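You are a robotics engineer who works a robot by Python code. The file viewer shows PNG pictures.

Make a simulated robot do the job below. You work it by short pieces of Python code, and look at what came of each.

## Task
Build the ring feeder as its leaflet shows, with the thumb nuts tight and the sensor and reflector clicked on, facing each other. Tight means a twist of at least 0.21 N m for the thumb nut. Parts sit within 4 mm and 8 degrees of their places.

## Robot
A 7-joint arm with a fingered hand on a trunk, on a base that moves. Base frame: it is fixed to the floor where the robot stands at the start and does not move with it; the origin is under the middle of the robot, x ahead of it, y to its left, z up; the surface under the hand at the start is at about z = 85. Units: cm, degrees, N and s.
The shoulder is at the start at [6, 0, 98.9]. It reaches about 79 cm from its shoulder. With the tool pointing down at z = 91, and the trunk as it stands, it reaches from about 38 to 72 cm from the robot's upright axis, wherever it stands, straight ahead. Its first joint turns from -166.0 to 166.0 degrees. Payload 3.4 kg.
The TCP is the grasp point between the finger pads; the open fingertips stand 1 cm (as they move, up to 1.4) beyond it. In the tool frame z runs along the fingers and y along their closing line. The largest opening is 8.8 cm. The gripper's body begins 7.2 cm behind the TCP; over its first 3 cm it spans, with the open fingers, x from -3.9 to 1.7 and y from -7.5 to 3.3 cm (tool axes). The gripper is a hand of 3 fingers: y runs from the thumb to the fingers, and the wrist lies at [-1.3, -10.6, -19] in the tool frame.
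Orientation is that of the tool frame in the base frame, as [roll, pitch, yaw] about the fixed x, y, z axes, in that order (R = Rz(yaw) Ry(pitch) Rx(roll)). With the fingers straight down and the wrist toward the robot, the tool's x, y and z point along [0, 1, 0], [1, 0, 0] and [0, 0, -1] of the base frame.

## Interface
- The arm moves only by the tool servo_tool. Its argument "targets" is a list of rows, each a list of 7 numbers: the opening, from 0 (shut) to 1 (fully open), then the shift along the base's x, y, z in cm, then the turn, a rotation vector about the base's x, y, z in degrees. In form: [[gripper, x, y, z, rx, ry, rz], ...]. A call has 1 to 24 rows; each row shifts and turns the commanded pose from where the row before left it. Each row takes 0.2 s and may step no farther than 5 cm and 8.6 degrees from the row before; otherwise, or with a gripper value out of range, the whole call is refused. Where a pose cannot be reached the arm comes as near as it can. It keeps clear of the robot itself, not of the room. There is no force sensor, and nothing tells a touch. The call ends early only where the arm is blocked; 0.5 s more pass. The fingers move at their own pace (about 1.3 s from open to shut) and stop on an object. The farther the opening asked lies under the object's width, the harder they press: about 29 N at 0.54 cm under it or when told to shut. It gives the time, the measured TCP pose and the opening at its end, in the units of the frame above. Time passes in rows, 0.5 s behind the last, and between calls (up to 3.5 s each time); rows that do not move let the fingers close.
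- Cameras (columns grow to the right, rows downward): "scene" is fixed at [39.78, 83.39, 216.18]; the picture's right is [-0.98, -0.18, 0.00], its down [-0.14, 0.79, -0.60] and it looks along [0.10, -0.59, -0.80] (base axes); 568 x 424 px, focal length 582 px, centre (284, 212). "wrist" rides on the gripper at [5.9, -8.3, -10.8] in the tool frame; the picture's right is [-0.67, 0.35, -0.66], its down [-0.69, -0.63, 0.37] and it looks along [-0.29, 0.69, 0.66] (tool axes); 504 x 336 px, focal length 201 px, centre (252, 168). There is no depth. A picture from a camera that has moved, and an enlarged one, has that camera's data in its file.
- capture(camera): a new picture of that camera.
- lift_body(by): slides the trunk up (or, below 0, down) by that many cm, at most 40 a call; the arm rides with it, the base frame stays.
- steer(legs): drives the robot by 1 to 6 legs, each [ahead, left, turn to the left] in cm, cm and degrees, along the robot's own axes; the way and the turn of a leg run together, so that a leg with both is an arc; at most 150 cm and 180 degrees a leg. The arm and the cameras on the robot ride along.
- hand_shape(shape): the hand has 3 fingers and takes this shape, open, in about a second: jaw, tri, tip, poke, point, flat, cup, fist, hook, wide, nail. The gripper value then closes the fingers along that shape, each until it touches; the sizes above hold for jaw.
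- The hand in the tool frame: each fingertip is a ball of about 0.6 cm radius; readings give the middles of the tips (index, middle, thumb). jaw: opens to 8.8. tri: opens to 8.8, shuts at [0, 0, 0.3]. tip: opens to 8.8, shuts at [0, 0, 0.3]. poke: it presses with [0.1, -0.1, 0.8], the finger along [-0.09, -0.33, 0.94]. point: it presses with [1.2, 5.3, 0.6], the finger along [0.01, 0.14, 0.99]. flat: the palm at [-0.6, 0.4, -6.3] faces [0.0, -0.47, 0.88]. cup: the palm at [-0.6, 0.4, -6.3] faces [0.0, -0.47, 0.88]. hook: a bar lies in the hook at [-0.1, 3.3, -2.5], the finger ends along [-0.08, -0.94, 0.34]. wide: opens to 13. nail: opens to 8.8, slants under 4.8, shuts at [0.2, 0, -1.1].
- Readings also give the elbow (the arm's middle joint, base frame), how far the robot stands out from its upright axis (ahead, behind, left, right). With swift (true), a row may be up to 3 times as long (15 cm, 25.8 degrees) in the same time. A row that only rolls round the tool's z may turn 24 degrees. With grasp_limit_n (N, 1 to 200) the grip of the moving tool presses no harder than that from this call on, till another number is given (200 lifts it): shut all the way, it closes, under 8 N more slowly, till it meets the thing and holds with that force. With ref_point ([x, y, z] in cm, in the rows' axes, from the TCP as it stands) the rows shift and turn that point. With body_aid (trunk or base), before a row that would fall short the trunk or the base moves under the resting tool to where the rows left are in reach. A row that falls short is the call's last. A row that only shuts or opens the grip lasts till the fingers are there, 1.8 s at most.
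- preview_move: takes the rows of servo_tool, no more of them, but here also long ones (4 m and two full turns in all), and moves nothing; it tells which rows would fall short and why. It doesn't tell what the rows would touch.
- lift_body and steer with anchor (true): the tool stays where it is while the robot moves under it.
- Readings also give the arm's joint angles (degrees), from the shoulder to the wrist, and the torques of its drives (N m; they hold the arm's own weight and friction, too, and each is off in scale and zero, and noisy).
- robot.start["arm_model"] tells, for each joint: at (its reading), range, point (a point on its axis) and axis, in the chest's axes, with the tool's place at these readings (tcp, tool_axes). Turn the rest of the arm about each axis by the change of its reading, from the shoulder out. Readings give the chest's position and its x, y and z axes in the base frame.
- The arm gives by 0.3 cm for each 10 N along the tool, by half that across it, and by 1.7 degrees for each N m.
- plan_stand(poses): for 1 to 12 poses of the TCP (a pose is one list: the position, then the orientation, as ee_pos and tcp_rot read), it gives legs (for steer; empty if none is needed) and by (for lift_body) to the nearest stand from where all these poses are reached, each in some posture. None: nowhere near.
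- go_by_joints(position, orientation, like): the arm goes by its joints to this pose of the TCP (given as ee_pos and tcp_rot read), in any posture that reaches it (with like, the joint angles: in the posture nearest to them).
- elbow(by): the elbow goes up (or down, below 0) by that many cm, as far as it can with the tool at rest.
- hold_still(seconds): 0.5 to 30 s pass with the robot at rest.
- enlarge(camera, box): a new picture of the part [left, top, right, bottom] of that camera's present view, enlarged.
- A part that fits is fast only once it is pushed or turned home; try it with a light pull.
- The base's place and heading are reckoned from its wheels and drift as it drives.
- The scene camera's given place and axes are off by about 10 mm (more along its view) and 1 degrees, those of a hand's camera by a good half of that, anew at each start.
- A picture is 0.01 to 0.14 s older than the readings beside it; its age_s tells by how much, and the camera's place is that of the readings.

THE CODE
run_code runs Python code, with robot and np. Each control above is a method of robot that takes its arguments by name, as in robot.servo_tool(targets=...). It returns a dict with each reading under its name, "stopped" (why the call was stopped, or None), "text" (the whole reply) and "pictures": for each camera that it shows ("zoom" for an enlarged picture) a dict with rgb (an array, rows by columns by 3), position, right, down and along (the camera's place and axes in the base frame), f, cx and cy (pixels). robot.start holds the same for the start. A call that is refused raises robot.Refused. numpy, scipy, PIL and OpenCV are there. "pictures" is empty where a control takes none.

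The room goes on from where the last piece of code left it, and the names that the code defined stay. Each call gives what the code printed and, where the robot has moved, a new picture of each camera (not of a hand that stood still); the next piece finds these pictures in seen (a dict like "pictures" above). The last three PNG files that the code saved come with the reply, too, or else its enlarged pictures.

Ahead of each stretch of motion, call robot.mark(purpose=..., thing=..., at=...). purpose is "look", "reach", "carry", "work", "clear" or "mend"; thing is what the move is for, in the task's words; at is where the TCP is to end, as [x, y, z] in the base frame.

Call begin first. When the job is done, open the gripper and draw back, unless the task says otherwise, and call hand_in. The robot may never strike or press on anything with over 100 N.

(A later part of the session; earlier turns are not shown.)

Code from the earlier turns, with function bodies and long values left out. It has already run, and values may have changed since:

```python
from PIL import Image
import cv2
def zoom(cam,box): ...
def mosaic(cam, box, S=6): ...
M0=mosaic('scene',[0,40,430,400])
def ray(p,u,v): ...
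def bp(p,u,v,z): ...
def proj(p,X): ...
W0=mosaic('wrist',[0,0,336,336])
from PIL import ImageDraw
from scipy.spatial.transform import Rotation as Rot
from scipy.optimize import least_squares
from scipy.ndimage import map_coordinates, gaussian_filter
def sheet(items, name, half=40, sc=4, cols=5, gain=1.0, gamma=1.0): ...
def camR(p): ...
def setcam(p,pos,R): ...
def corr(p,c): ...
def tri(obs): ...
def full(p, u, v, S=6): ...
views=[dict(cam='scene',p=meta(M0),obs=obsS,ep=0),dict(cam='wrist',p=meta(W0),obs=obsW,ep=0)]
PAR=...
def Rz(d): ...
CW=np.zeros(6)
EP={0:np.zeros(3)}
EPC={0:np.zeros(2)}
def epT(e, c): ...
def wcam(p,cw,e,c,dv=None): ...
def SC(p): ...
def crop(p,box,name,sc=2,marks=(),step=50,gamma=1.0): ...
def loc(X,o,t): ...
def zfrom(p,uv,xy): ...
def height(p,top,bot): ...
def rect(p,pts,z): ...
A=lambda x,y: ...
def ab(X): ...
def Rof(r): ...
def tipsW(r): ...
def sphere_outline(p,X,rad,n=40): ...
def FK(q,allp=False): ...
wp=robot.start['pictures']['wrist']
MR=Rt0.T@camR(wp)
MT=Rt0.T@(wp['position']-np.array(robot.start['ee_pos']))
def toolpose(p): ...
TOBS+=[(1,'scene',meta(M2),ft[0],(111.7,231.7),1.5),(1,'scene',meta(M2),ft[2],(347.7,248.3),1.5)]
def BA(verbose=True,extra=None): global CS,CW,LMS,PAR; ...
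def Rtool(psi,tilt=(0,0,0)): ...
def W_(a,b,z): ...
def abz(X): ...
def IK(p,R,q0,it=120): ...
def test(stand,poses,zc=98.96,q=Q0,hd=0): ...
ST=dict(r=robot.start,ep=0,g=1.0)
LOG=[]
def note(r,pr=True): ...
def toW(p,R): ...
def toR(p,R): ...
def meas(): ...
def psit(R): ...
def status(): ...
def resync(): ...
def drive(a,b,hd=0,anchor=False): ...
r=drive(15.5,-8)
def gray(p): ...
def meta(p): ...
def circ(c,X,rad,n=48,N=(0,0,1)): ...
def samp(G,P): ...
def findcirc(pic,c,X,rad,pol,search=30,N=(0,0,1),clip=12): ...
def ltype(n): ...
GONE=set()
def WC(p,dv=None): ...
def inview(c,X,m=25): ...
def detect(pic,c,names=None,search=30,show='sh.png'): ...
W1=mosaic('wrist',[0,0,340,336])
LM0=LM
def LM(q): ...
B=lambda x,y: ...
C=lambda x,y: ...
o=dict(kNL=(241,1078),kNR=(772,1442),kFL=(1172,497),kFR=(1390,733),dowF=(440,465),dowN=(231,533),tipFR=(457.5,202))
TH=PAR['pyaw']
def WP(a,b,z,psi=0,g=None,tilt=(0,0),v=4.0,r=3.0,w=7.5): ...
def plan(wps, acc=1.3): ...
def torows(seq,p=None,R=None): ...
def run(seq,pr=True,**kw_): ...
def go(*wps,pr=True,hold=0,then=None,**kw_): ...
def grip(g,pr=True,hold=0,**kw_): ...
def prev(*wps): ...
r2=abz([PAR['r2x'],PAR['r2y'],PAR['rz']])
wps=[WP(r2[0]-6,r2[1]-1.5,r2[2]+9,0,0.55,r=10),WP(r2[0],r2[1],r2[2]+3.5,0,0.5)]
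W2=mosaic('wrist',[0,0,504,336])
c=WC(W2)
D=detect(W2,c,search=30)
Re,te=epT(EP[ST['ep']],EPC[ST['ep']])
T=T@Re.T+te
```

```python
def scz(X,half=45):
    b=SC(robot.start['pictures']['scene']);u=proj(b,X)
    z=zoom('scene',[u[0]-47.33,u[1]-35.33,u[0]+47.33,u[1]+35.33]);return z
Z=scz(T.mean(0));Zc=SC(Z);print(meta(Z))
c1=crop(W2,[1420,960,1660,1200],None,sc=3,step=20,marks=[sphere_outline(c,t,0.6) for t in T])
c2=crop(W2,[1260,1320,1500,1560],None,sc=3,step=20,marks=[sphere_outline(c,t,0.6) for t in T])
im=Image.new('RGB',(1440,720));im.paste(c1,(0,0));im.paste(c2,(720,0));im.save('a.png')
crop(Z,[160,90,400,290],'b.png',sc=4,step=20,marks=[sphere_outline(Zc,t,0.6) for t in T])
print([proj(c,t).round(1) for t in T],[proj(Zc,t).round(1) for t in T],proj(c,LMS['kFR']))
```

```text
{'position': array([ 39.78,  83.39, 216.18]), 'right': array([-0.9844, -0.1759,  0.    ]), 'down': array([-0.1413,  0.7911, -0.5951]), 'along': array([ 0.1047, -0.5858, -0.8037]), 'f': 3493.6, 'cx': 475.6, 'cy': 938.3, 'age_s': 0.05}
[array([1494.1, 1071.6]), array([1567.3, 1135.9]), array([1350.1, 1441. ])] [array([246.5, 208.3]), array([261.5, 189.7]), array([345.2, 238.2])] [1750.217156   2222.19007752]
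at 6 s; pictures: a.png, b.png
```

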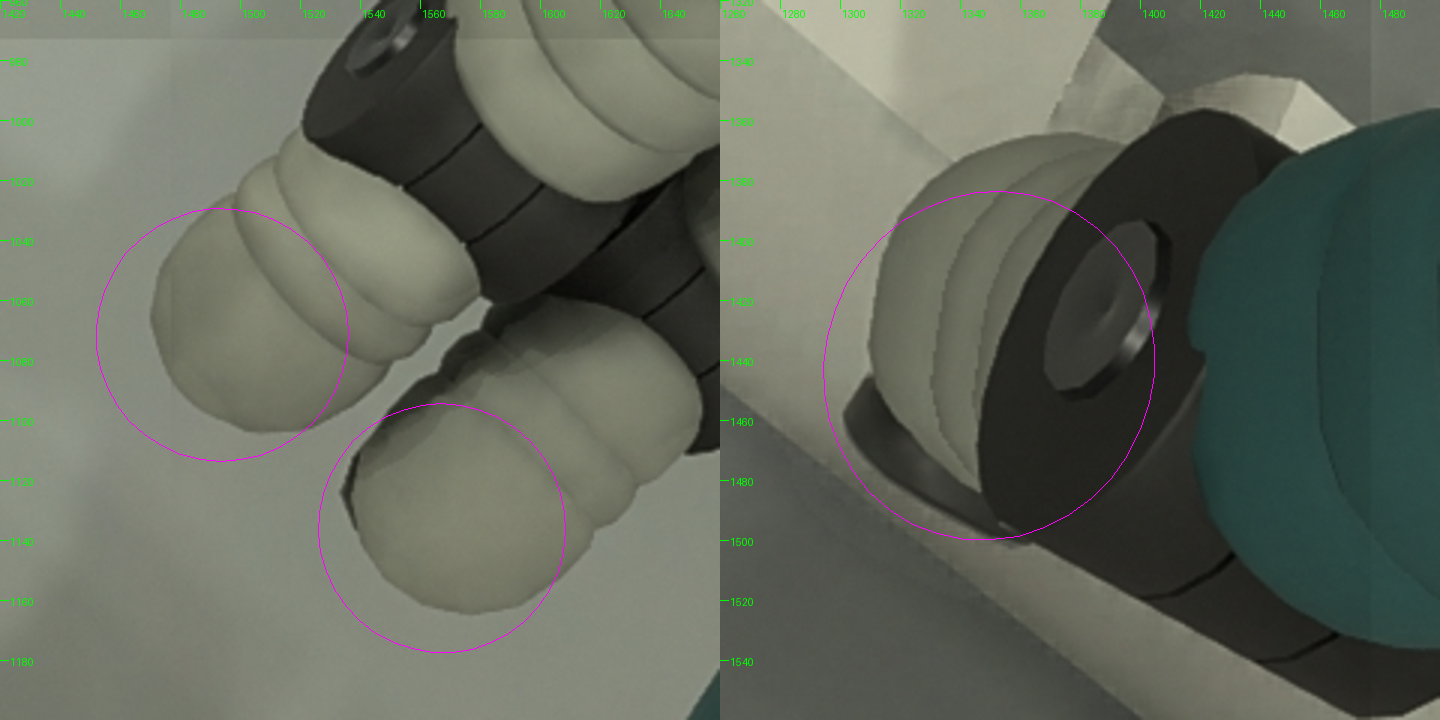

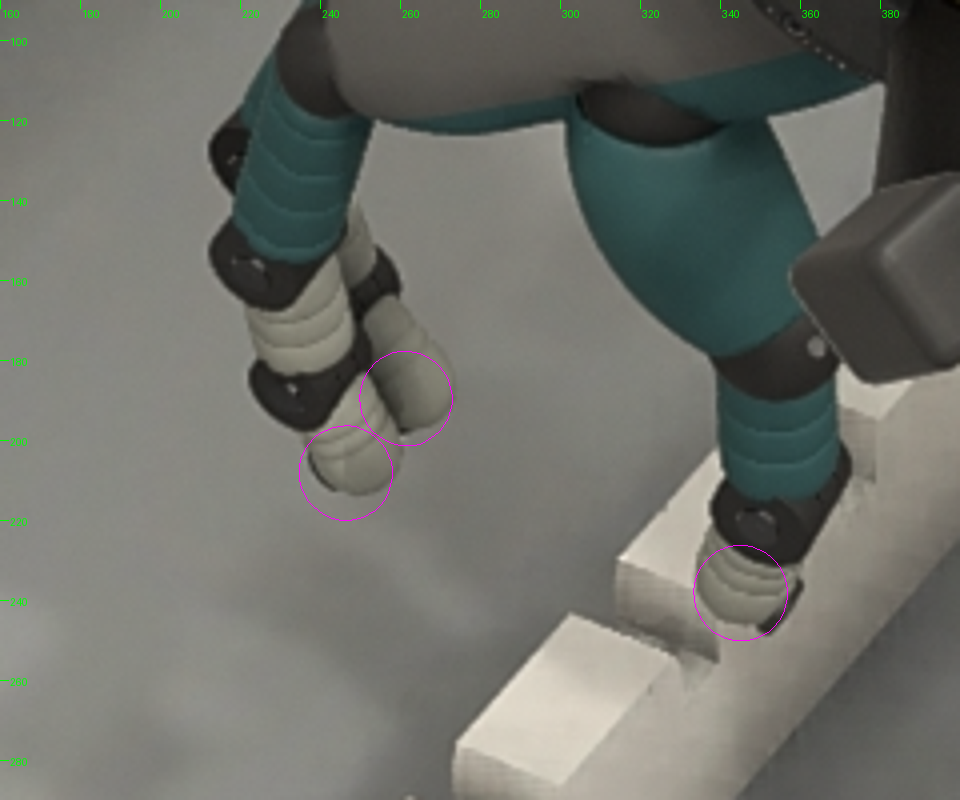

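```python
views.append(dict(cam='wrist',p=meta(W2),obs={n:tuple(D[n][0]) for n in ('r2L','r2R')},ep=1));vi=len(views)-1
ft=np.array(ST['r']['fingertips'])
TOBS=[(i,cm,p_,x_,uv,10 if cm=='wrist' else 3) for i,cm,p_,x_,uv,sg in TOBS]
TOBS+=[(vi,'wrist',meta(W2),ft[0],(1420+275/3,960+310/3),10),(vi,'wrist',meta(W2),ft[1],(1420+472/3,960+492/3),10),(vi,'wrist',meta(W2),ft[2],(1260+(1035-720)/3,1320+312/3),12),
 (vi,'scene',meta(Z),ft[0],(160+358/4,90+450/4),3),(vi,'scene',meta(Z),ft[1],(160+411/4,90+388/4),3),(vi,'scene',meta(Z),ft[2],(160+743/4,90+577/4),3)]
BA();TH=PAR['pyaw']
r2=abz([PAR['r2x'],PAR['r2y'],PAR['rz']]);print(r2,PAR['r2t']-TH);status()
```

```text
0 scene rms 0.19 {} []
1 wrist rms 0.46 {} [ 0.   -0.   -0.   -0.03  0.01 -0.06]
2 wrist rms 0.56 {} [ 0.   -0.    0.    0.05 -0.02  0.05]
3 wrist rms 0.03 {} [-0.    0.01  0.   -0.02  0.   -0.  ]
  tip wrist [1.5 2. ]  tip wrist [-2.6 -3.6]  tip wrist [-2.7 -5.3]  tip scene [ 0.1 -3.6]  tip scene [-0.3 -0.5]  tip wrist [-7.3 -2.1]  tip wrist [-0.3  2. ]  tip wrist [-2.5  2.6]  tip scene [-0.7  1.2]  tip scene [ 1.1 -1.8]  tip scene [ 1.3 -0.5]
px=52.24(0.10) py=-10.17(0.13) pz=86.24(0.11) pyaw=-20.71(0.17) sa=11.03(0.02) sb=21.07(0.04) ta=6.21(0.01) tbL=18.26(0.04) tbR=-16.24(0.03) th=6.61(0.03) pa=10.30(0.02) pb=-9.04(0.03) ph=5.39(0.03) da=2.50(0.01) db=-19.86(0.04) dh=2.87(0.03) r1x=75.48(0.14) r1y=5.96(0.18) r1t=-20.70(0.18) r2x=72.15(0.13) r2y=-48.48(0.16) r2t=-20.72(0.18) rz=88.68(0.11) b1x=86.65(0.17) b1y=18.61(0.22) b1t=-20.48(0.18) b2x=88.30(0.16) b2y=13.33(0.22) b2t=-20.59(0.18) bz=86.65(0.12) n0x=71.21(0.11) n0y=-21.35(0.16) n1x=87.09(0.21) n1y=35.98(0.24) n2x=77.53(0.19) n2y=32.96(0.21) n3x=68.58(0.20) n3y=36.19(0.20) nz=86.51(0.12) yx=57.13(0.15) yy=19.14(0.16) yt=-1.71(0.40) yz=91.22(0.15) kx=46.48(0.11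) ky=-46.62(0.12) kt=-20.70(0.17) ka=18.51(0.03) kb=6.72(0.02) kz=87.44(0.11)
CS [-0.09 -0.06 -0.84 -0.78  0.08  0.55] [0.34 0.17 0.29 0.05 0.11 0.14]
CW [ 0.23  0.01 -0.59 -0.06  0.25 -0.17] [0.06 0.07 0.12 0.12 0.11 0.11]
{1: (array([ 0.34, -0.16, -0.25]), array([0.09, 0.12, 0.13]))}
[ 84.6303103  -19.82884141  88.67574776] -0.005511937009490708
t=6.1 abz=[ 84.52 -19.9   92.23] psi=-0.14 tilt=[0. 0.] w=4.32 q=[10, 53, -9, 44, 20, 48, -22] zc=98.96 stop=None err=[ 0.08  0.04 -0.09] [-0.    0.   -0.06]
at 6 s; pictures: none, as the robot has not moved
```

```python
print(toolpose(W2)[0].round(3),ST['r']['ee_pos'],ST['cp'].round(3),toolpose(ST['r']['pictures']['wrist'])[0].round(3),toolpose(seen['wrist'])[0].round(3))
r=robot.capture(camera='wrist');print(r['text']);print(toolpose(r['pictures']['wrist'])[0].round(3))
print(psit(toolpose(W2)[1]),psit(ST['cR']))
print(toolpose(W1)[0],LOG[0]['ee_pos'])
```

```text
Traceback (most recent call last):
  File "code21", line 2, in <module>
    print(toolpose(W2)[0].round(3),ST['r']['ee_pos'],ST['cp'].round(3),toolpose(ST['r']['pictures']['wrist'])[0].round(3),toolpose(seen['wrist'])[0].round(3))
                                                                                ~~~~~~~~~~~~~~~~~~~^^^^^^^^^
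KeyError: 'wrist'
at 6 s; pictures: none, as the robot has not moved
```

```python
print(toolpose(W2)[0].round(3),ST['r']['ee_pos'],ST['cp'].round(3),list(ST['r']['pictures']))
r=robot.capture(camera='wrist');print(r['text']);print(toolpose(r['pictures']['wrist'])[0].round(3))
print(psit(toolpose(W2)[1]),psit(ST['cR']))
print(toolpose(W1)[0],LOG[0]['ee_pos'])
```

```text
[ 71.949 -48.108  92.374] [71.84, -48.08, 92.23] [ 71.752 -48.09   92.319] []
taken
[ 71.949 -48.108  92.374]
(np.float64(0.04758661205877262), array([ 1.88324707e-01, -5.40939078e-02,  9.93682618e-18])) (np.float64(0.17955319994819258), array([ 0.00000000e+00,  0.00000000e+00, -4.72382766e-17]))
[ 26.78934036 -48.46305256 111.75363105] [26.63, -48.51, 111.66]
at 6 s; pictures: none, as the robot has not moved
```

```python
print(toolpose(W0)[0].round(3),robot.start['ee_pos'],W0['position'],wp['position'])
for i in range(2):
    r=robot.hold_still(seconds=0.5);p=robot.capture(camera='wrist')['pictures']['wrist']
    print(r['ee_pos'],r['tcp_rot'],r['fingertips'],r['width'],toolpose(p)[0].round(3),Rot.from_matrix(toolpose(p)[1]).as_euler('xyz',degrees=True).round(2),Rof(r).T@(p['position']-np.array(r['ee_pos'])))
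print(ST['r']['tcp_rot'],Rot.from_matrix(ST['cR']).as_euler('xyz',degrees=True).round(2))
```

```text
[ 27.2  -27.76 111.75] [27.2, -27.76, 111.75] [ 18.85 -21.85 122.48] [ 18.85 -21.85 122.48]
[71.83, -48.09, 92.22] [-180.0, 0.0, 69.4] [[0.48, 2.8, 0.42], [-0.98, 2.8, 0.29], [0.01, -2.92, 0.2]] 4.32 [ 71.947 -48.118  92.373] [179.95  -0.19  69.33] [  5.90427123  -8.22316127 -10.9       ]
[71.83, -48.08, 92.22] [-180.0, 0.0, 69.4] [[0.48, 2.8, 0.42], [-0.98, 2.8, 0.29], [0.01, -2.92, 0.2]] 4.32 [ 71.947 -48.118  92.373] [179.95  -0.19  69.33] [  5.89491063  -8.21964285 -10.9       ]
[-180.0, 0.0, 69.4] [-180.      0.     69.46]
at 7 s; pictures: scene, wrist
```

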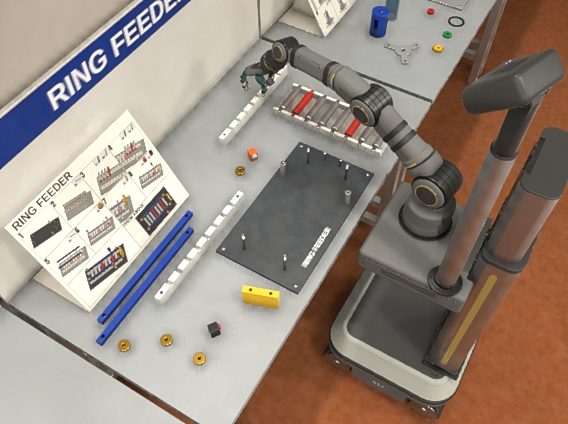

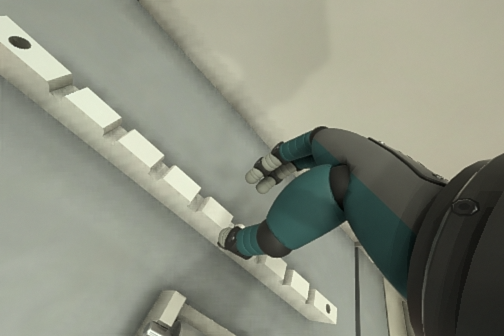

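```python
MS=[(Rof(robot.start).T@camR(wp),Rof(robot.start).T@(wp['position']-np.array(robot.start['ee_pos'])))]
def addms(r,p):
    global MR,MT
    MS.append((Rof(r).T@camR(p),Rof(r).T@(p['position']-np.array(r['ee_pos']))))
    MR=Rot.from_matrix([m[0] for m in MS]).mean().as_matrix();MT=np.clip(np.mean([m[1] for m in MS],0),[5.87,-8.33,-10.83],[5.93,-8.27,-10.77])
addms(LOG[0],W1);addms(ST['r'],W2);print(MR.round(4),MT)
def avgpose(p,r):
    pr=np.array(r['ee_pos'])+Rof(r)@MT;Rr=Rof(r)@MR
    return setcam(p,(pr+p['position'])/2,Rot.from_matrix([Rr,camR(p)]).mean().as_matrix())
for i,r_ in ((1,robot.start),(2,LOG[0]),(3,ST['r'])): views[i]['p']=avgpose(views[i]['p'],r_)
BA(False);TH=PAR['pyaw'];print(CW.round(2),EP)
def look(box=(0,0,504,336)):
    p=mosaic('wrist',box);addms(ST['r'],p);p=avgpose(p,ST['r']);return WC(p)|dict(nom=meta(p))
r2=abz([PAR['r2x'],PAR['r2y'],PAR['rz']]);print(r2)
go(WP(r2[0],r2[1]+0.1,r2[2]-1.1,0,0.42,v=1.8),then=0.0,hold=1)
print(ST['r']['fingertips'])
W3=look();crop(W3,[900,800,2100,2000],'a.png',sc=0.9,step=100)
D=detect(W3,W3,search=30,show=None)
```

```text
[[-0.6691 -0.6861 -0.2857]
 [ 0.3489 -0.6294  0.6944]
 [-0.6562  0.3649  0.6605]] [  5.93        -8.27       -10.81952757]
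[ 0.17  0.08 -0.58 -0.09  0.24 -0.18] {0: array([0., 0., 0.]), 1: array([ 0.42984625, -0.15789574, -0.2952116 ])}
[ 84.62448719 -19.83670517  88.58269463]
t=10.4 abz=[ 84.81 -19.63  87.56] psi=-0.16 tilt=[0. 0.] w=1.0 q=[10, 55, -7, 49, 21, 40, -24] zc=98.96 stop=None err=[0.19 0.11 0.08] [-0.    0.   -0.16]
[[0.59, 0.83, 0.33], [-0.97, 0.9, 0.25], [-0.02, -1.33, 0.18]]
{'r2R': (1.0, 0.3, [5.3, 2.2])}
at 10 s; pictures: scene, wrist, a.png
```

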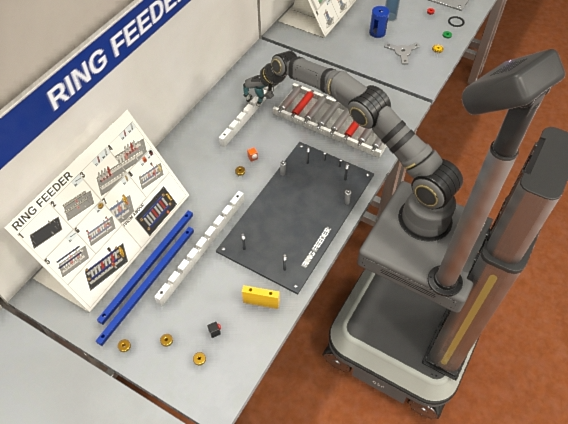

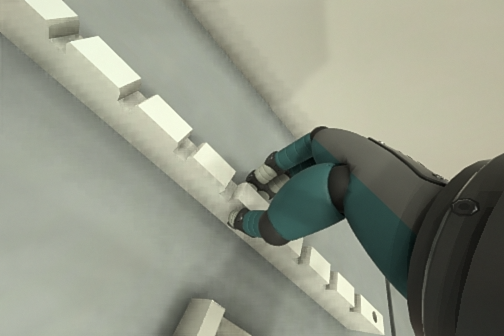

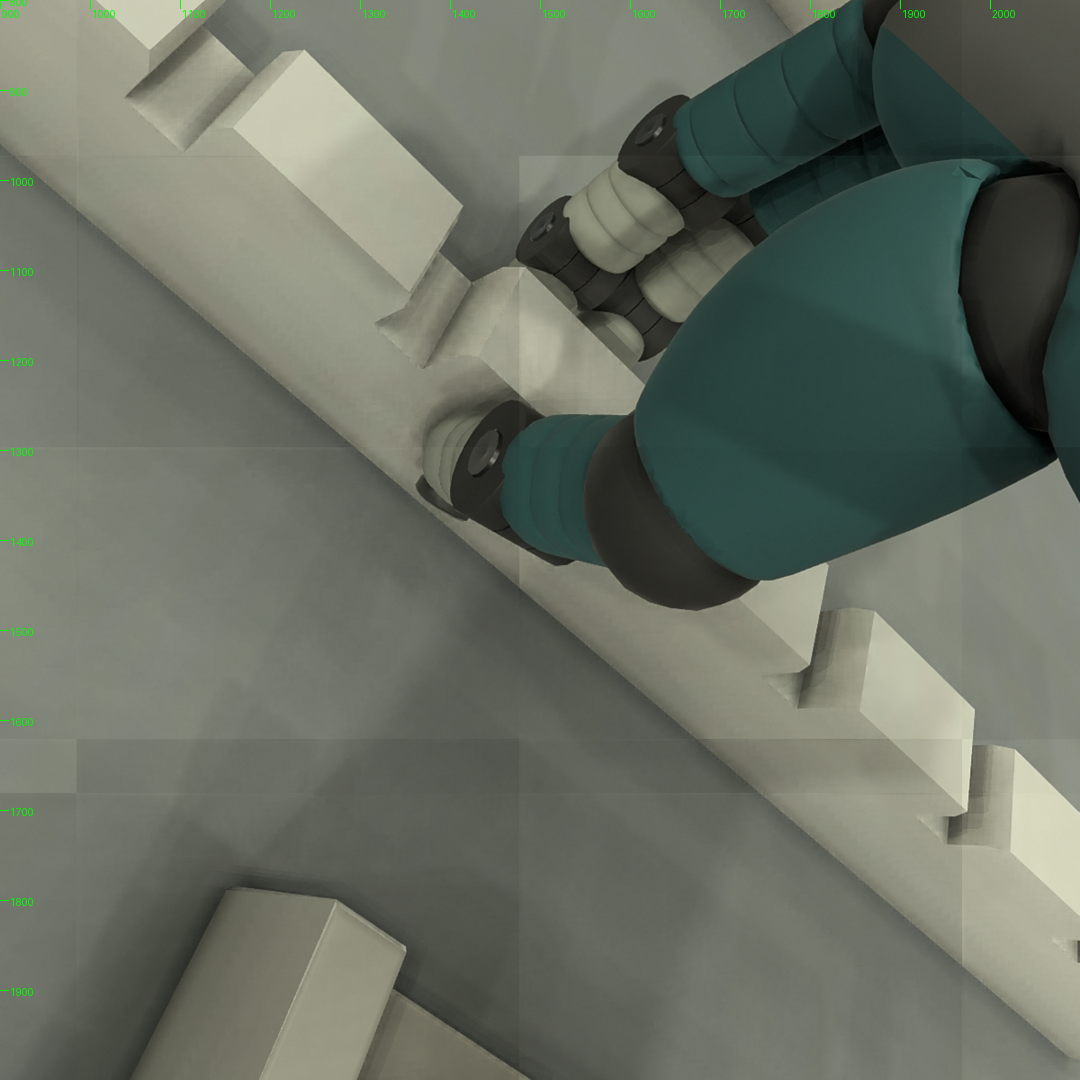

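```python
BA0=BA
def BA(verbose=True): return BA0(verbose,extra=lambda q:np.array([(q['tbL']-q['tbR']-34.4)/0.015]))
BA(False);TH=PAR['pyaw']
GONE|={'r2L','r2R'}
def studs(s): return abz((LMS['tip'+s+'L']+LMS['tip'+s+'R'])/2)
F=studs('F');print(F,PAR['pz'],PAR['rz'])
p0=abz(toW(ST['cp'],ST['cR'])[0]);print(p0)
zh=F[2]+2.3+2.0
wps=[WP(p0[0],p0[1],p0[2]+4.5,0,v=1.5,r=3),WP(p0[0]-6,p0[1]+5,zh+1.0,0,v=2.8,r=5),WP(F[0]+3,F[1]-3,zh+1.2,0,v=3,r=4),WP(F[0]+0.1,F[1]+0.1,zh,0,v=2)]
prev(*wps)
robot.mark(purpose='carry',thing='side rail',at=W_(F[0],F[1],PAR['pz']+2.2).tolist())
go(*wps)
W4=look()
crop(W4,[0,0,3024,2016],'a.png',sc=0.5,step=200)
```

```text
[58.59291611  9.95460994 92.83540144] 86.23434369894339 88.65641193914904
[ 84.55473339 -19.64123474  87.48269463]
19 rows; every row is in reach
fingertips at the last pose, as now bent (base frame): [[59.3, -10.9, 96.9], [58.8, -12.2, 96.9], [57.1, -10.6, 97.0]]
t=14.7 abz=[58.86 10.2  97.23] psi=-0.22 tilt=[-0.1 -0.1] w=0.75 q=[-34, -4, -1, 116, -31, 39, 52] zc=98.89 stop=None err=[0.17 0.15 0.09] [-0.1  -0.1  -0.22]
at 15 s; pictures: scene, wrist, a.png
```

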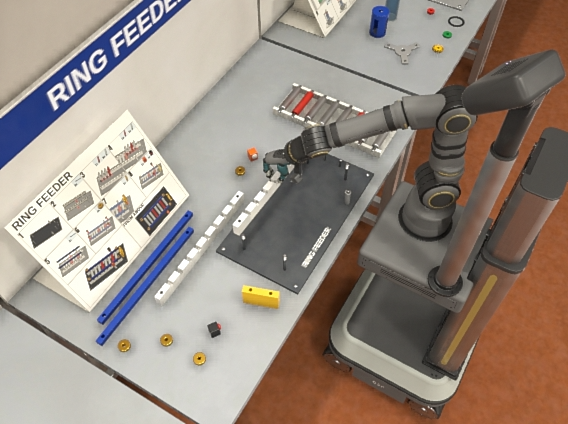

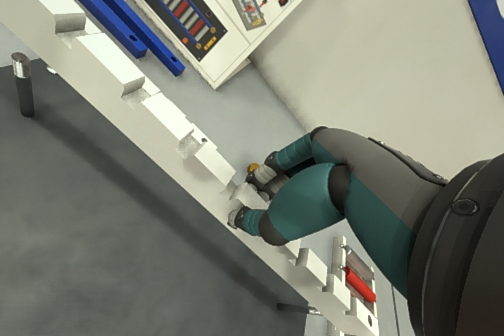

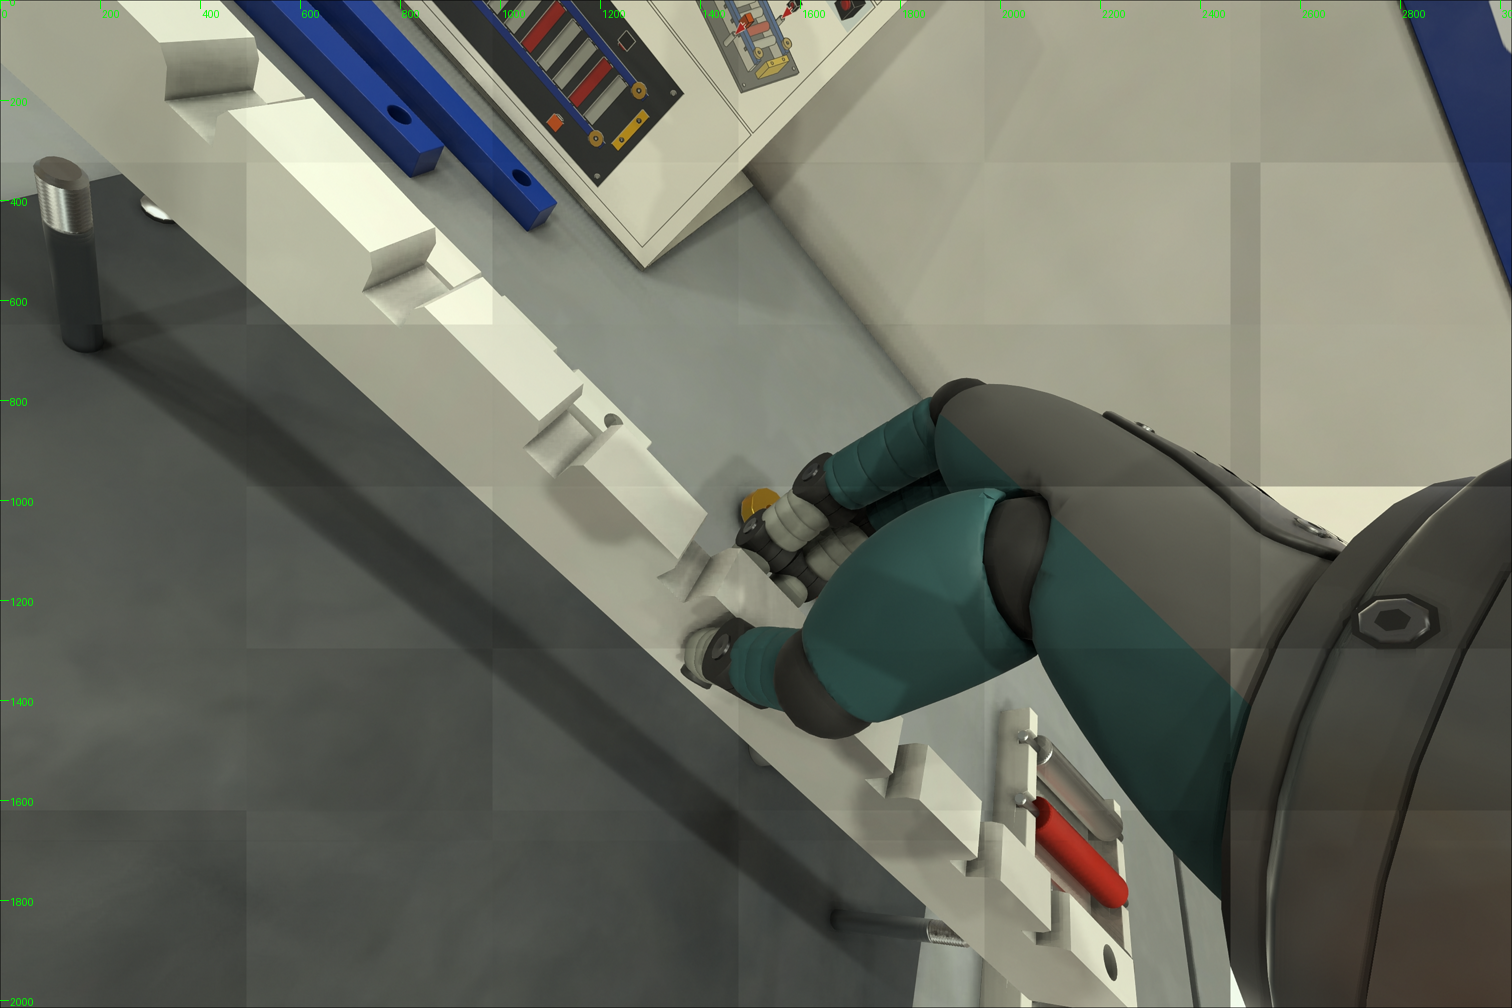

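```python
print(ST['r']['fingertips'])
HAND=np.array([(1350,1240),(1440,1200),(1460,960),(1600,880),(1880,730),(2100,760),(2690,1060),(3024,880),(3024,2016),(2420,2016),(2420,1820),(2060,1350),(1700,1510),(1500,1450),(1350,1380)],np.float32)
def seg(a,b,step=0.15,trim=0.12):
    a=np.array(a,float);b=np.array(b,float);L=np.linalg.norm(b-a);d=(b-a)/L;n=max(2,int((L-2*trim)/step)+1)
    t=np.linspace(trim,L-trim,n);return np.c_[a+np.outer(t,d),np.tile(d,(n,1))]
def ring(c,rad,n=32,ax='z',a0=0,a1=360):
    t=np.radians(np.linspace(a0,a1,n,endpoint=False));u,v={'z':((1,0,0),(0,1,0)),'y':((1,0,0),(0,0,1)),'x':((0,1,0),(0,0,1))}[ax];u=np.array(u,float);v=np.array(v,float)
    return np.c_[np.array(c)+rad*(np.outer(np.cos(t),u)+np.outer(np.sin(t),v)),np.outer(-np.sin(t),u)+np.outer(np.cos(t),v)]
def railmodel(h=3.4,notch=True,hr=0.465):
    # origin: middle of the top face; x across (a), y along (b)
    E=[];ed=[-19]+[e for n in range(-14,15,4) for e in (n-0.6,n+0.6)]+[19] if notch else [-19,19]
    for y0,y1 in zip(ed[::2],ed[1::2]):
        for x in (-0.8,0.8): E.append(seg((x,y0,0),(x,y1,0),0.25))
        for y in (y0,y1): E.append(seg((-0.8,y,0),(0.8,y,0)))
    E.append(seg((-0.8,-19,-h),(-0.8,19,-h),0.25))
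    E+=[ring((0,s*17.2,0),hr) for s in (-1,1)]
    E+=[seg((-0.8,s*19,0),(-0.8,s*19,-h)) for s in (-1,1)]
    return np.vstack(E)
RAIL=railmodel()
def rgbf(p):
    if '_g' not in p or p['_g'].ndim==2: p['_g']=np.stack([gaussian_filter(p['rgb'][...,i].astype(np.float32),0.8) for i in range(3)],0)
    return p['_g']
def edges(p,U,Nn,w):
    G=rgbf(p);o=np.arange(-w,w+0.01,0.5);Tn=np.stack([-Nn[:,1],Nn[:,0]],1);d=0
    for ch in G:
        e=0
        for tt in (-2,0,2):
            P=(U+tt*Tn)[:,None]+o[None,:,None]*Nn[:,None];e=e+samp(ch,P+Nn[:,None])-samp(ch,P-Nn[:,None])
        d=d+(e/3)**2
    d=np.sqrt(d/3);s=np.minimum(d,25)*np.exp(-0.5*(o/(0.8*w))**2)+0.05*d;i=s.argmax(1);m=np.abs(o[None]-o[i][:,None])<=2.0
    pk=(d*m).max(1,keepdims=True);ww=np.maximum(d-0.5*pk,0)*m;return (ww*o).sum(1)/(ww.sum(1)+1e-9),pk[:,0]
def handmask(p,U):
    if 'nom' not in p: return np.ones(len(U),bool)
    V=(U-[p['cx'],p['cy']])*(1206/p['f'])+[1512,1008]
    return np.array([cv2.pointPolygonTest(HAND,(float(x),float(y)),False)<0 for x,y in V])
def fitpose(model,cams,t,R,ws=(20,10,5,3,3),free=(1,1,1,1,1,1),masks=None,pr=True,thr=4):
    t=np.array(t,float);R=np.array(R);free=np.array(free,bool)
    for w in ws:
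        data=[]
        for ci,p in enumerate(cams):
            M=model(p,t,R) if callable(model) else model
            X=M[:,:3]@R.T+t;U=proj(p,X);Tn=proj(p,X+0.01*M[:,3:]@R.T)-U;Tn/=np.linalg.norm(Tn,axis=1)[:,None]+1e-12;Nn=np.stack([Tn[:,1],-Tn[:,0]],1)
            H,W=p['rgb'].shape[:2];ok=(U[:,0]>4)&(U[:,0]<W-4)&(U[:,1]>4)&(U[:,1]<H-4)&((X-p['position'])@p['along']>2)&handmask(p,U)
            if masks and masks[ci]: ok&=masks[ci](M,U)
            ww=w if 'nom' in p else max(2.5,w/3)
            off,st=edges(p,U[ok],Nn[ok],ww);g=st>thr
            data.append((p,M[ok][g,:3],(U[ok]+off[:,None]*Nn[ok])[g],Nn[ok][g],max(0.7,w/8) if 'nom' in p else max(0.35,w/24),ok.sum()))
        def un(x):
            y=np.zeros(6);y[free]=x;return t+R@y[:3],R@Rot.from_rotvec(np.radians(y[3:])).as_matrix()
        def res(x):
            t2,R2=un(x);return np.concatenate([((proj(p,P@R2.T+t2)-Q)*Nn).sum(1)/sg for p,P,Q,Nn,sg,_ in data])
        s=least_squares(res,np.zeros(free.sum()),loss='cauchy',f_scale=1.0);t,R=un(s.x)
    if pr:
        i=0;txt=''
        for p,P,Q,Nn,sg,n in data:
            e=s.fun[i:i+len(P)]*sg;i+=len(P);txt+=f" [{(np.abs(e)<2*sg).sum()}/{n} med {np.median(np.abs(e)):.2f}]"
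        print('fit',abz(t).round(3),'rot(a,b,z)',np.degrees(Rot.from_matrix(Rz(-TH)@R).as_rotvec()).round(2),txt)
    return t,R
def dots(p,M,t,R,box,name,sc=1,step=100):
    c=crop(p,box,None,sc=sc,step=step);d=ImageDraw.Draw(c)
    for x,y in (proj(p,M[:,:3]@R.T+t)-box[:2])*sc: d.rectangle([x-0.6,y-0.6,x+0.6,y+0.6],fill=(255,0,255))
    if name: c.save(name)
    return c
def slook(box): return SC(mosaic('scene',box))
W2c=wcam(views[3]['p'],CW,EP[1],EPC[1],views[3]['dv'])|dict(rgb=W2['rgb'],nom=1)
t2=np.array([PAR['r2x'],PAR['r2y'],PAR['rz']]);print(abz(t2))
_=fitpose(RAIL,[W2c],t2,Rz(PAR['r2t']),ws=(8,4,3));_=fitpose(RAIL,[SC(M0)],t2,Rz(PAR['r2t']),ws=(8,4,3))
t3,R3=fitpose(RAIL,[W3],t2,Rz(PAR['r2t']))
pt,Rt=toW(*meas())
tg=pt+Rz(TH)@[-0.2,-0.1,1.1]
t4,R4=fitpose(RAIL,[W4],tg,Rz(TH),ws=(80,60,40,30,20,10,5,3,3))
dots(W4,RAIL,t4,R4,np.array([0,0,2400,2016]),'a.png',sc=0.6)
```

```text
[[0.59, 0.83, 0.33], [-0.97, 0.9, 0.25], [0.07, -1.33, 0.14]]
[ 84.50012107 -19.7777739   88.65641194]
fit [ 84.493 -19.774  88.656] rot(a,b,z) [0.01 1.55 0.01]  [470/585 med 0.22]
fit [ 83.056 -17.691  91.046] rot(a,b,z) [1.14 1.09 0.7 ]  [639/662 med 0.08]
fit [ 84.575 -19.751  88.69 ] rot(a,b,z) [0.02 1.87 0.08]  [362/484 med 0.20]
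fit [58.639 10.08  98.332] rot(a,b,z) [ 1.17  3.2  -1.3 ]  [358/461 med 0.16]
at 15 s; pictures: a.png
```

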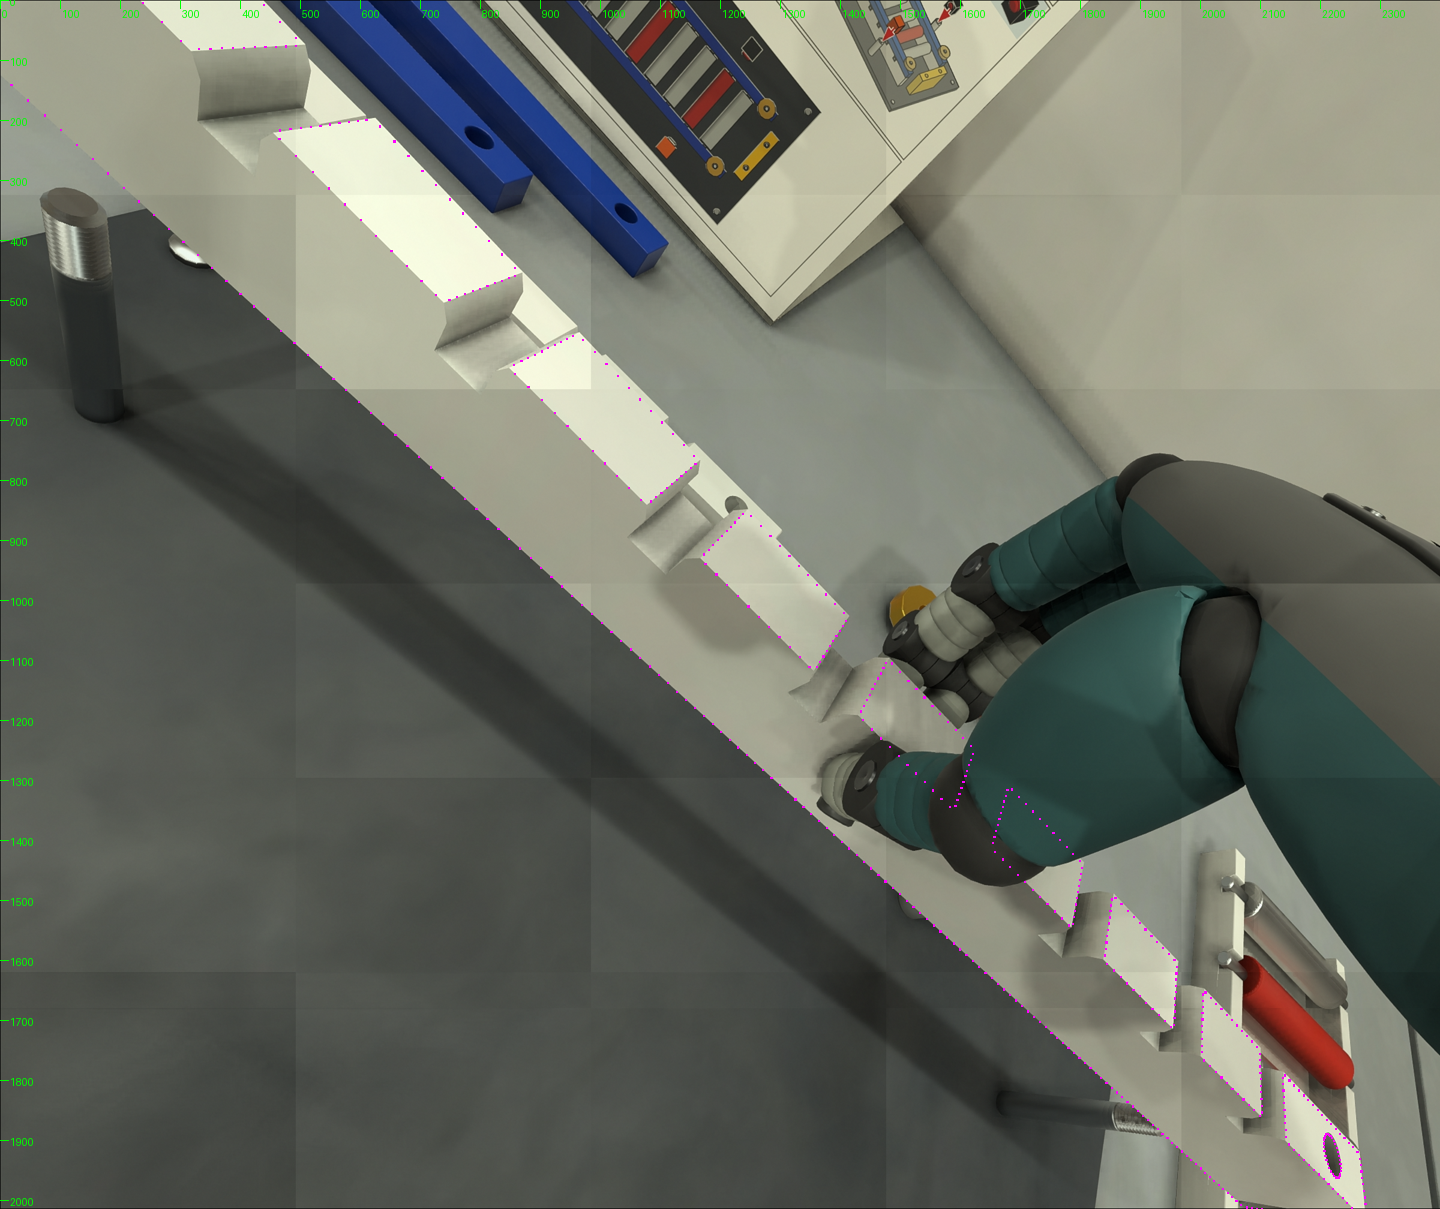

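```python
for h in (3.4,3.5,3.6):
    Mh=railmodel(h);print(h)
    _=fitpose(Mh,[W2c],t2,Rz(PAR['r2t']),ws=(8,4,3));_=fitpose(Mh,[W3],t3,R3,ws=(8,4,3));_=fitpose(Mh,[W4],t4,R4,ws=(8,4,3))
S4=slook([215,140,330,270])
dots(S4,RAIL,t4,R4,np.array([0,0,690,780]),'a.png',sc=1.5)
D=detect(W4,W4,names=['tipFL','b1R','b2R'],search=25)
print(proj(W4,LMS['tipFR']))
crop(W4,[1620,1740,2020,1940],'b.png',sc=3,step=50,marks=[circ(W4,LMS['tipFR'],0.3),circ(W4,LMS['tipFR']-[0,0,6.72],0.4)])
```

```text
3.4
fit [ 84.493 -19.774  88.656] rot(a,b,z) [0.01 1.55 0.01]  [470/585 med 0.22]
fit [ 84.575 -19.751  88.69 ] rot(a,b,z) [0.02 1.87 0.08]  [362/484 med 0.20]
fit [58.639 10.08  98.332] rot(a,b,z) [ 1.17  3.2  -1.3 ]  [358/461 med 0.16]
3.5
fit [ 84.497 -19.774  88.659] rot(a,b,z) [0.01 0.83 0.01]  [539/586 med 0.25]
fit [ 84.586 -19.752  88.691] rot(a,b,z) [0.01 0.94 0.08]  [436/485 med 0.23]
fit [58.652 10.079 98.331] rot(a,b,z) [ 1.16  2.21 -1.31]  [421/467 med 0.17]
3.6
fit [ 84.5   -19.773  88.657] rot(a,b,z) [-0.    0.13  0.  ]  [552/587 med 0.09]
fit [ 84.593 -19.752  88.691] rot(a,b,z) [0.   0.07 0.06]  [486/487 med 0.07]
fit [58.662 10.079 98.33 ] rot(a,b,z) [ 1.14  1.29 -1.33]  [460/472 med 0.09]
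Traceback (most recent call last):
  File "code15", line 41, in detect
    rad,pol=ltype(n);uv,s,ds=findcirc(pic,c,LMS[n],rad,pol,search)
                             ~~~~~~~~^^^^^^^^^^^^^^^^^^^^^^^^^^^^^
  File "code15", line 17, in findcirc
    s=sc(sh);b=sh[s.argmax()].copy();smax=s.max()
  File "code15", line 15, in sc
    P=E[None]+sh[:,None];d=pol*(samp(G,P+w*Nn)-samp(G,P-w*Nn));return np.clip(d,-clip,clip).mean(1)/clip
                                ~~~~^^^^^^^^^^
  File "code15", line 9, in samp
    def samp(G,P): return map_coordinates(G,[P[...,1]-0.5,P[...,0]-0.5],order=1,mode='nearest')
                          ~~~~~~~~~~~~~~~^^^^^^^^^^^^^^^^^^^^^^^^^^^^^^^^^^^^^^^^^^^^^^^^^^^^^^
RuntimeError: invalid shape for coordinate array
at 15 s; pictures: a.png
```

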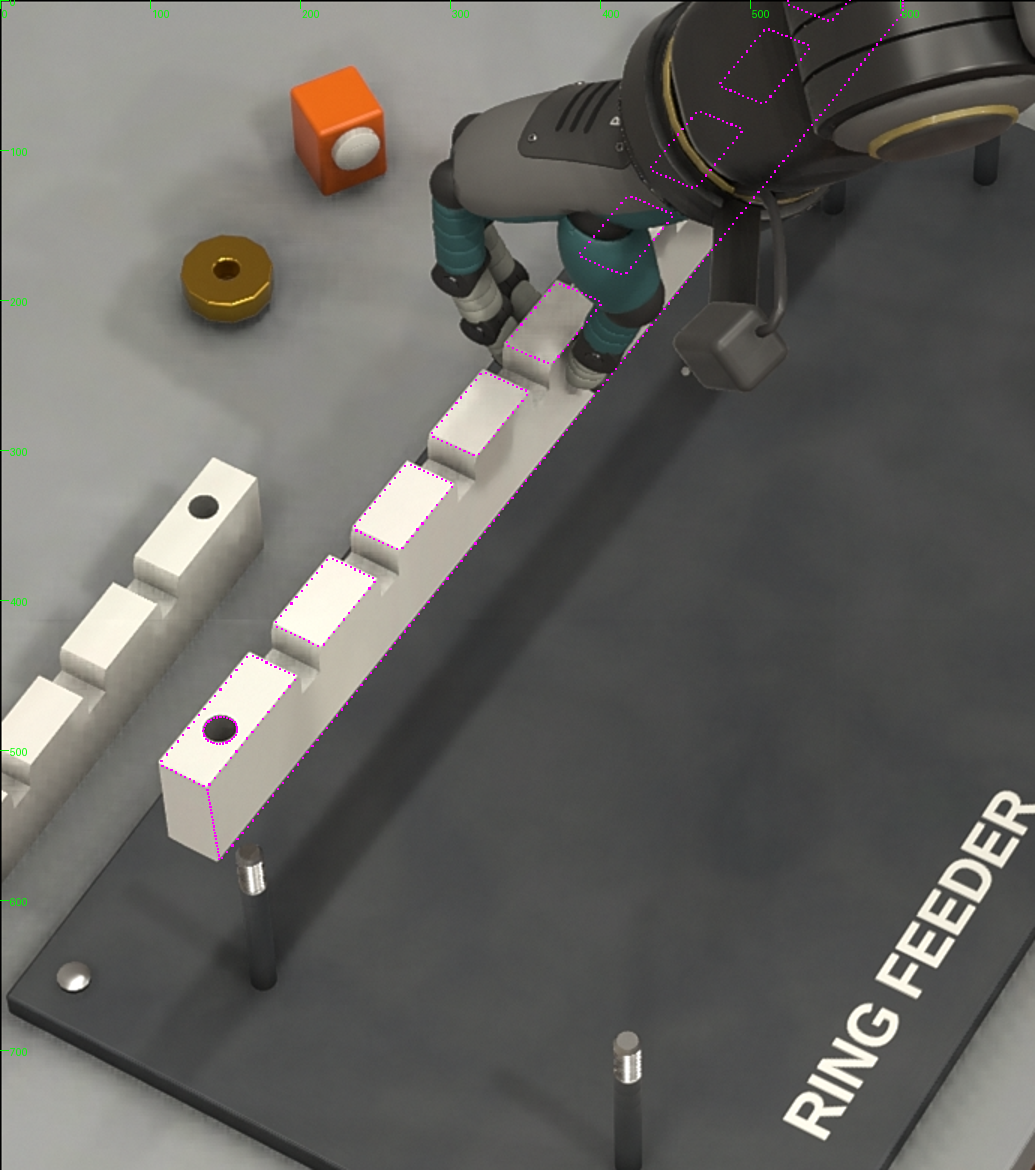

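```python
RAIL=railmodel(3.6);ZT=PAR['rz']-3.6
def gray(p):
    if '_k' not in p: p['_k']=gaussian_filter(p['rgb'].astype(np.float32).mean(2),0.8)
    return p['_k']
def meta(p): return {k_:v for k_,v in p.items() if k_ not in('rgb','_g','_k','nom')}
def PO(): return np.array([PAR['px'],PAR['py'],PAR['pz']]),Rz(PAR['pyaw'])
def cyl(cam,x,y,z0,z1,rad,step=0.12):
    d=np.array([x,y])-cam[:2];D=np.linalg.norm(d);d=d/D;n=np.array([-d[1],d[0]]);E=[]
    for s in (-1,1):
        q=np.array([x,y])-d*rad**2/D+s*n*rad*np.sqrt(max(0,1-(rad/D)**2));E.append(seg((*q,z0),(*q,z1),step,0))
    return np.vstack(E)
PLZ=-0.15   # plate top under the screw landmarks
LOW=dict(F=PLZ,N=PLZ)  # lowest visible height of the studs
USE=dict(dow=True,studs=True,peg=True)
def worldmodel(p,t,R):
    cam=R.T@(p['position']-t);o,Rp=PO();L={n:Rp.T@(X-o) for n,X in LMS.items()};E=[]
    for n,X in L.items():
        if n in GONE: continue
        if n.startswith('tip'):
            E+=[cyl(cam,X[0],X[1],LOW[n[3]]+0.2,X[2]-0.4,0.4),ring(X,0.3)]
        elif n.startswith('post'): E.append(cyl(cam,X[0],X[1],0.2,X[2]-1.0,0.9,0.2))
        elif n.startswith('dow'): E.append(cyl(cam,X[0],X[1],0.1,X[2]-0.4,0.4,0.2))
        elif ltype(n): E.append(ring(X,ltype(n)[0]))
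    return np.vstack(E)
def boxpts(t,R,lo,hi): return np.array([[x,y,z] for x in (lo[0],hi[0]) for y in (lo[1],hi[1]) for z in (lo[2],hi[2])])@R.T+t
def occl(p,boxes,m=8):
    hs=[]
    for b in boxes:
        b=np.array(b);b=np.vstack([b]+[b[i]+(b[j]-b[i])*f for i in range(len(b)) for j in range(i) for f in np.linspace(0.1,0.9,5)]);b=b[(b-p['position'])@p['along']>1.0]
        if len(b)>2: hs.append(cv2.convexHull(proj(p,b).astype(np.float32)))
    return lambda M,U: np.array([all(cv2.pointPolygonTest(h,(float(x),float(y)),True)<-m for h in hs) for x,y in U])
def localize(p,boxes=(),ws=(25,15,8,4,3),pr=True,prior=(0.1,0.2)):
    # corrects the camera's pose so that the fixed landmarks fit; weak prior on the reported pose
    o,Rp=PO();c=dict(p);mk=occl(p,boxes);rgbf(p);c['_g']=p['_g'];x=np.zeros(6)
    for w in ws:
        M=worldmodel(c,o,Rp);X=M[:,:3]@Rp.T+o;U=proj(c,X);Tn=proj(c,X+0.01*M[:,3:]@Rp.T)-U;Tn/=np.linalg.norm(Tn,axis=1)[:,None]+1e-12;Nn=np.stack([Tn[:,1],-Tn[:,0]],1)
        H,W=p['rgb'].shape[:2];ok=(U[:,0]>4)&(U[:,0]<W-4)&(U[:,1]>4)&(U[:,1]<H-4)&((X-c['position'])@c['along']>2)
        ok[ok]=handmask(c,U[ok]);ok[ok]=mk(M[ok],U[ok])
        off,st=edges(c,U[ok],Nn[ok],w);g=st>3;Q=(U[ok]+off[:,None]*Nn[ok])[g];N2=Nn[ok][g];X2=X[ok][g];sg=max(0.8,w/8)
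        s=least_squares(lambda y:np.r_[((proj(corr(p,y),X2)-Q)*N2).sum(1)/sg,2*y[:3]/prior[0],2*y[3:]/prior[1]],x,loss='cauchy');x=s.x;c=corr(p,x)
    e=s.fun[:-6]*sg
    if pr: print('loc shift',(Rz(-TH)@(c['position']-p['position'])).round(3),(Rz(-TH)@camR(p)@x[3:]).round(2),f"[{(np.abs(e)<2*sg).sum()}/{ok.sum()} med {np.median(np.abs(e)):.2f}]")
    c['used']=X[ok];return c
def showloc(c,name,sc=0.5,extra=None,box=(0,0,2400,2016)):
    X=c['used'] if extra is None else np.vstack([c['used'],extra]);return dots(c,X,np.zeros(3),np.eye(3),np.array(box),name,sc=sc,step=200)
for Wx,vi in ((W0,1),(W1,2)):
    c=wcam(views[vi]['p'],CW,EP[views[vi]['ep']],EPC[views[vi]['ep']],views[vi]['dv'])|dict(rgb=Wx['rgb'],nom=1);c=localize(c,ws=(6,4,3))
t4,R4=fitpose(RAIL,[W4],t4,R4,ws=(4,3))
L4=localize(W4,[boxpts(t4,R4,(-.8,-19,-3.6),(.8,19,0))])
t5,R5=fitpose(RAIL,[L4],t4,R4,ws=(20,10,4,3))
t6,R6=fitpose(RAIL,[L4,S4],t5,R5,ws=(4,3),masks=[None,lambda M,U:M[:,1]>2])
def holes(t,R,s,h): 
    for e,y in (('L',17.2),('R',-17.2)): print(e,'bottom of hole - stud tip',(Rz(-TH)@(t+R@[0,y,-h]-LMS['tip'+s+e])).round(3))
holes(t4,R4,'F',3.6);holes(t5,R5,'F',3.6);holes(t6,R6,'F',3.6)
c1=showloc(L4,None,sc=2,box=(0,250,400,750));c2=showloc(L4,None,sc=2,box=(1600,1600,2000,2016));im=Image.new('RGB',(1600,1000));im.paste(c1,(0,0));im.paste(c2,(800,0));im.save('a.png')
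```

```text
loc shift [-0.063  0.025 -0.084] [ 0.01 -0.09 -0.02] [663/819 med 0.41]
loc shift [-0.076 -0.366  0.176] [ 0.05 -0.03  0.44] [221/256 med 0.37]
fit [58.662 10.079 98.33 ] rot(a,b,z) [ 1.14  1.29 -1.33]  [461/472 med 0.10]
loc shift [-0.026 -0.141  0.079] [ 0.03 -0.06  0.13] [272/307 med 0.51]
fit [58.66   9.962 98.415] rot(a,b,z) [ 1.17  1.24 -1.2 ]  [461/472 med 0.09]
fit [58.66   9.964 98.414] rot(a,b,z) [ 1.16  1.24 -1.21]  [460/471 med 0.08] [173/303 med 0.52]
L bottom of hole - stud tip [0.391 0.186 2.235]
R bottom of hole - stud tip [-0.414  0.209  1.558]
L bottom of hole - stud tip [0.355 0.071 2.329]
R bottom of hole - stud tip [-0.374  0.093  1.634]
L bottom of hole - stud tip [0.356 0.072 2.326]
R bottom of hole - stud tip [-0.375  0.094  1.636]
at 15 s; pictures: a.png
```

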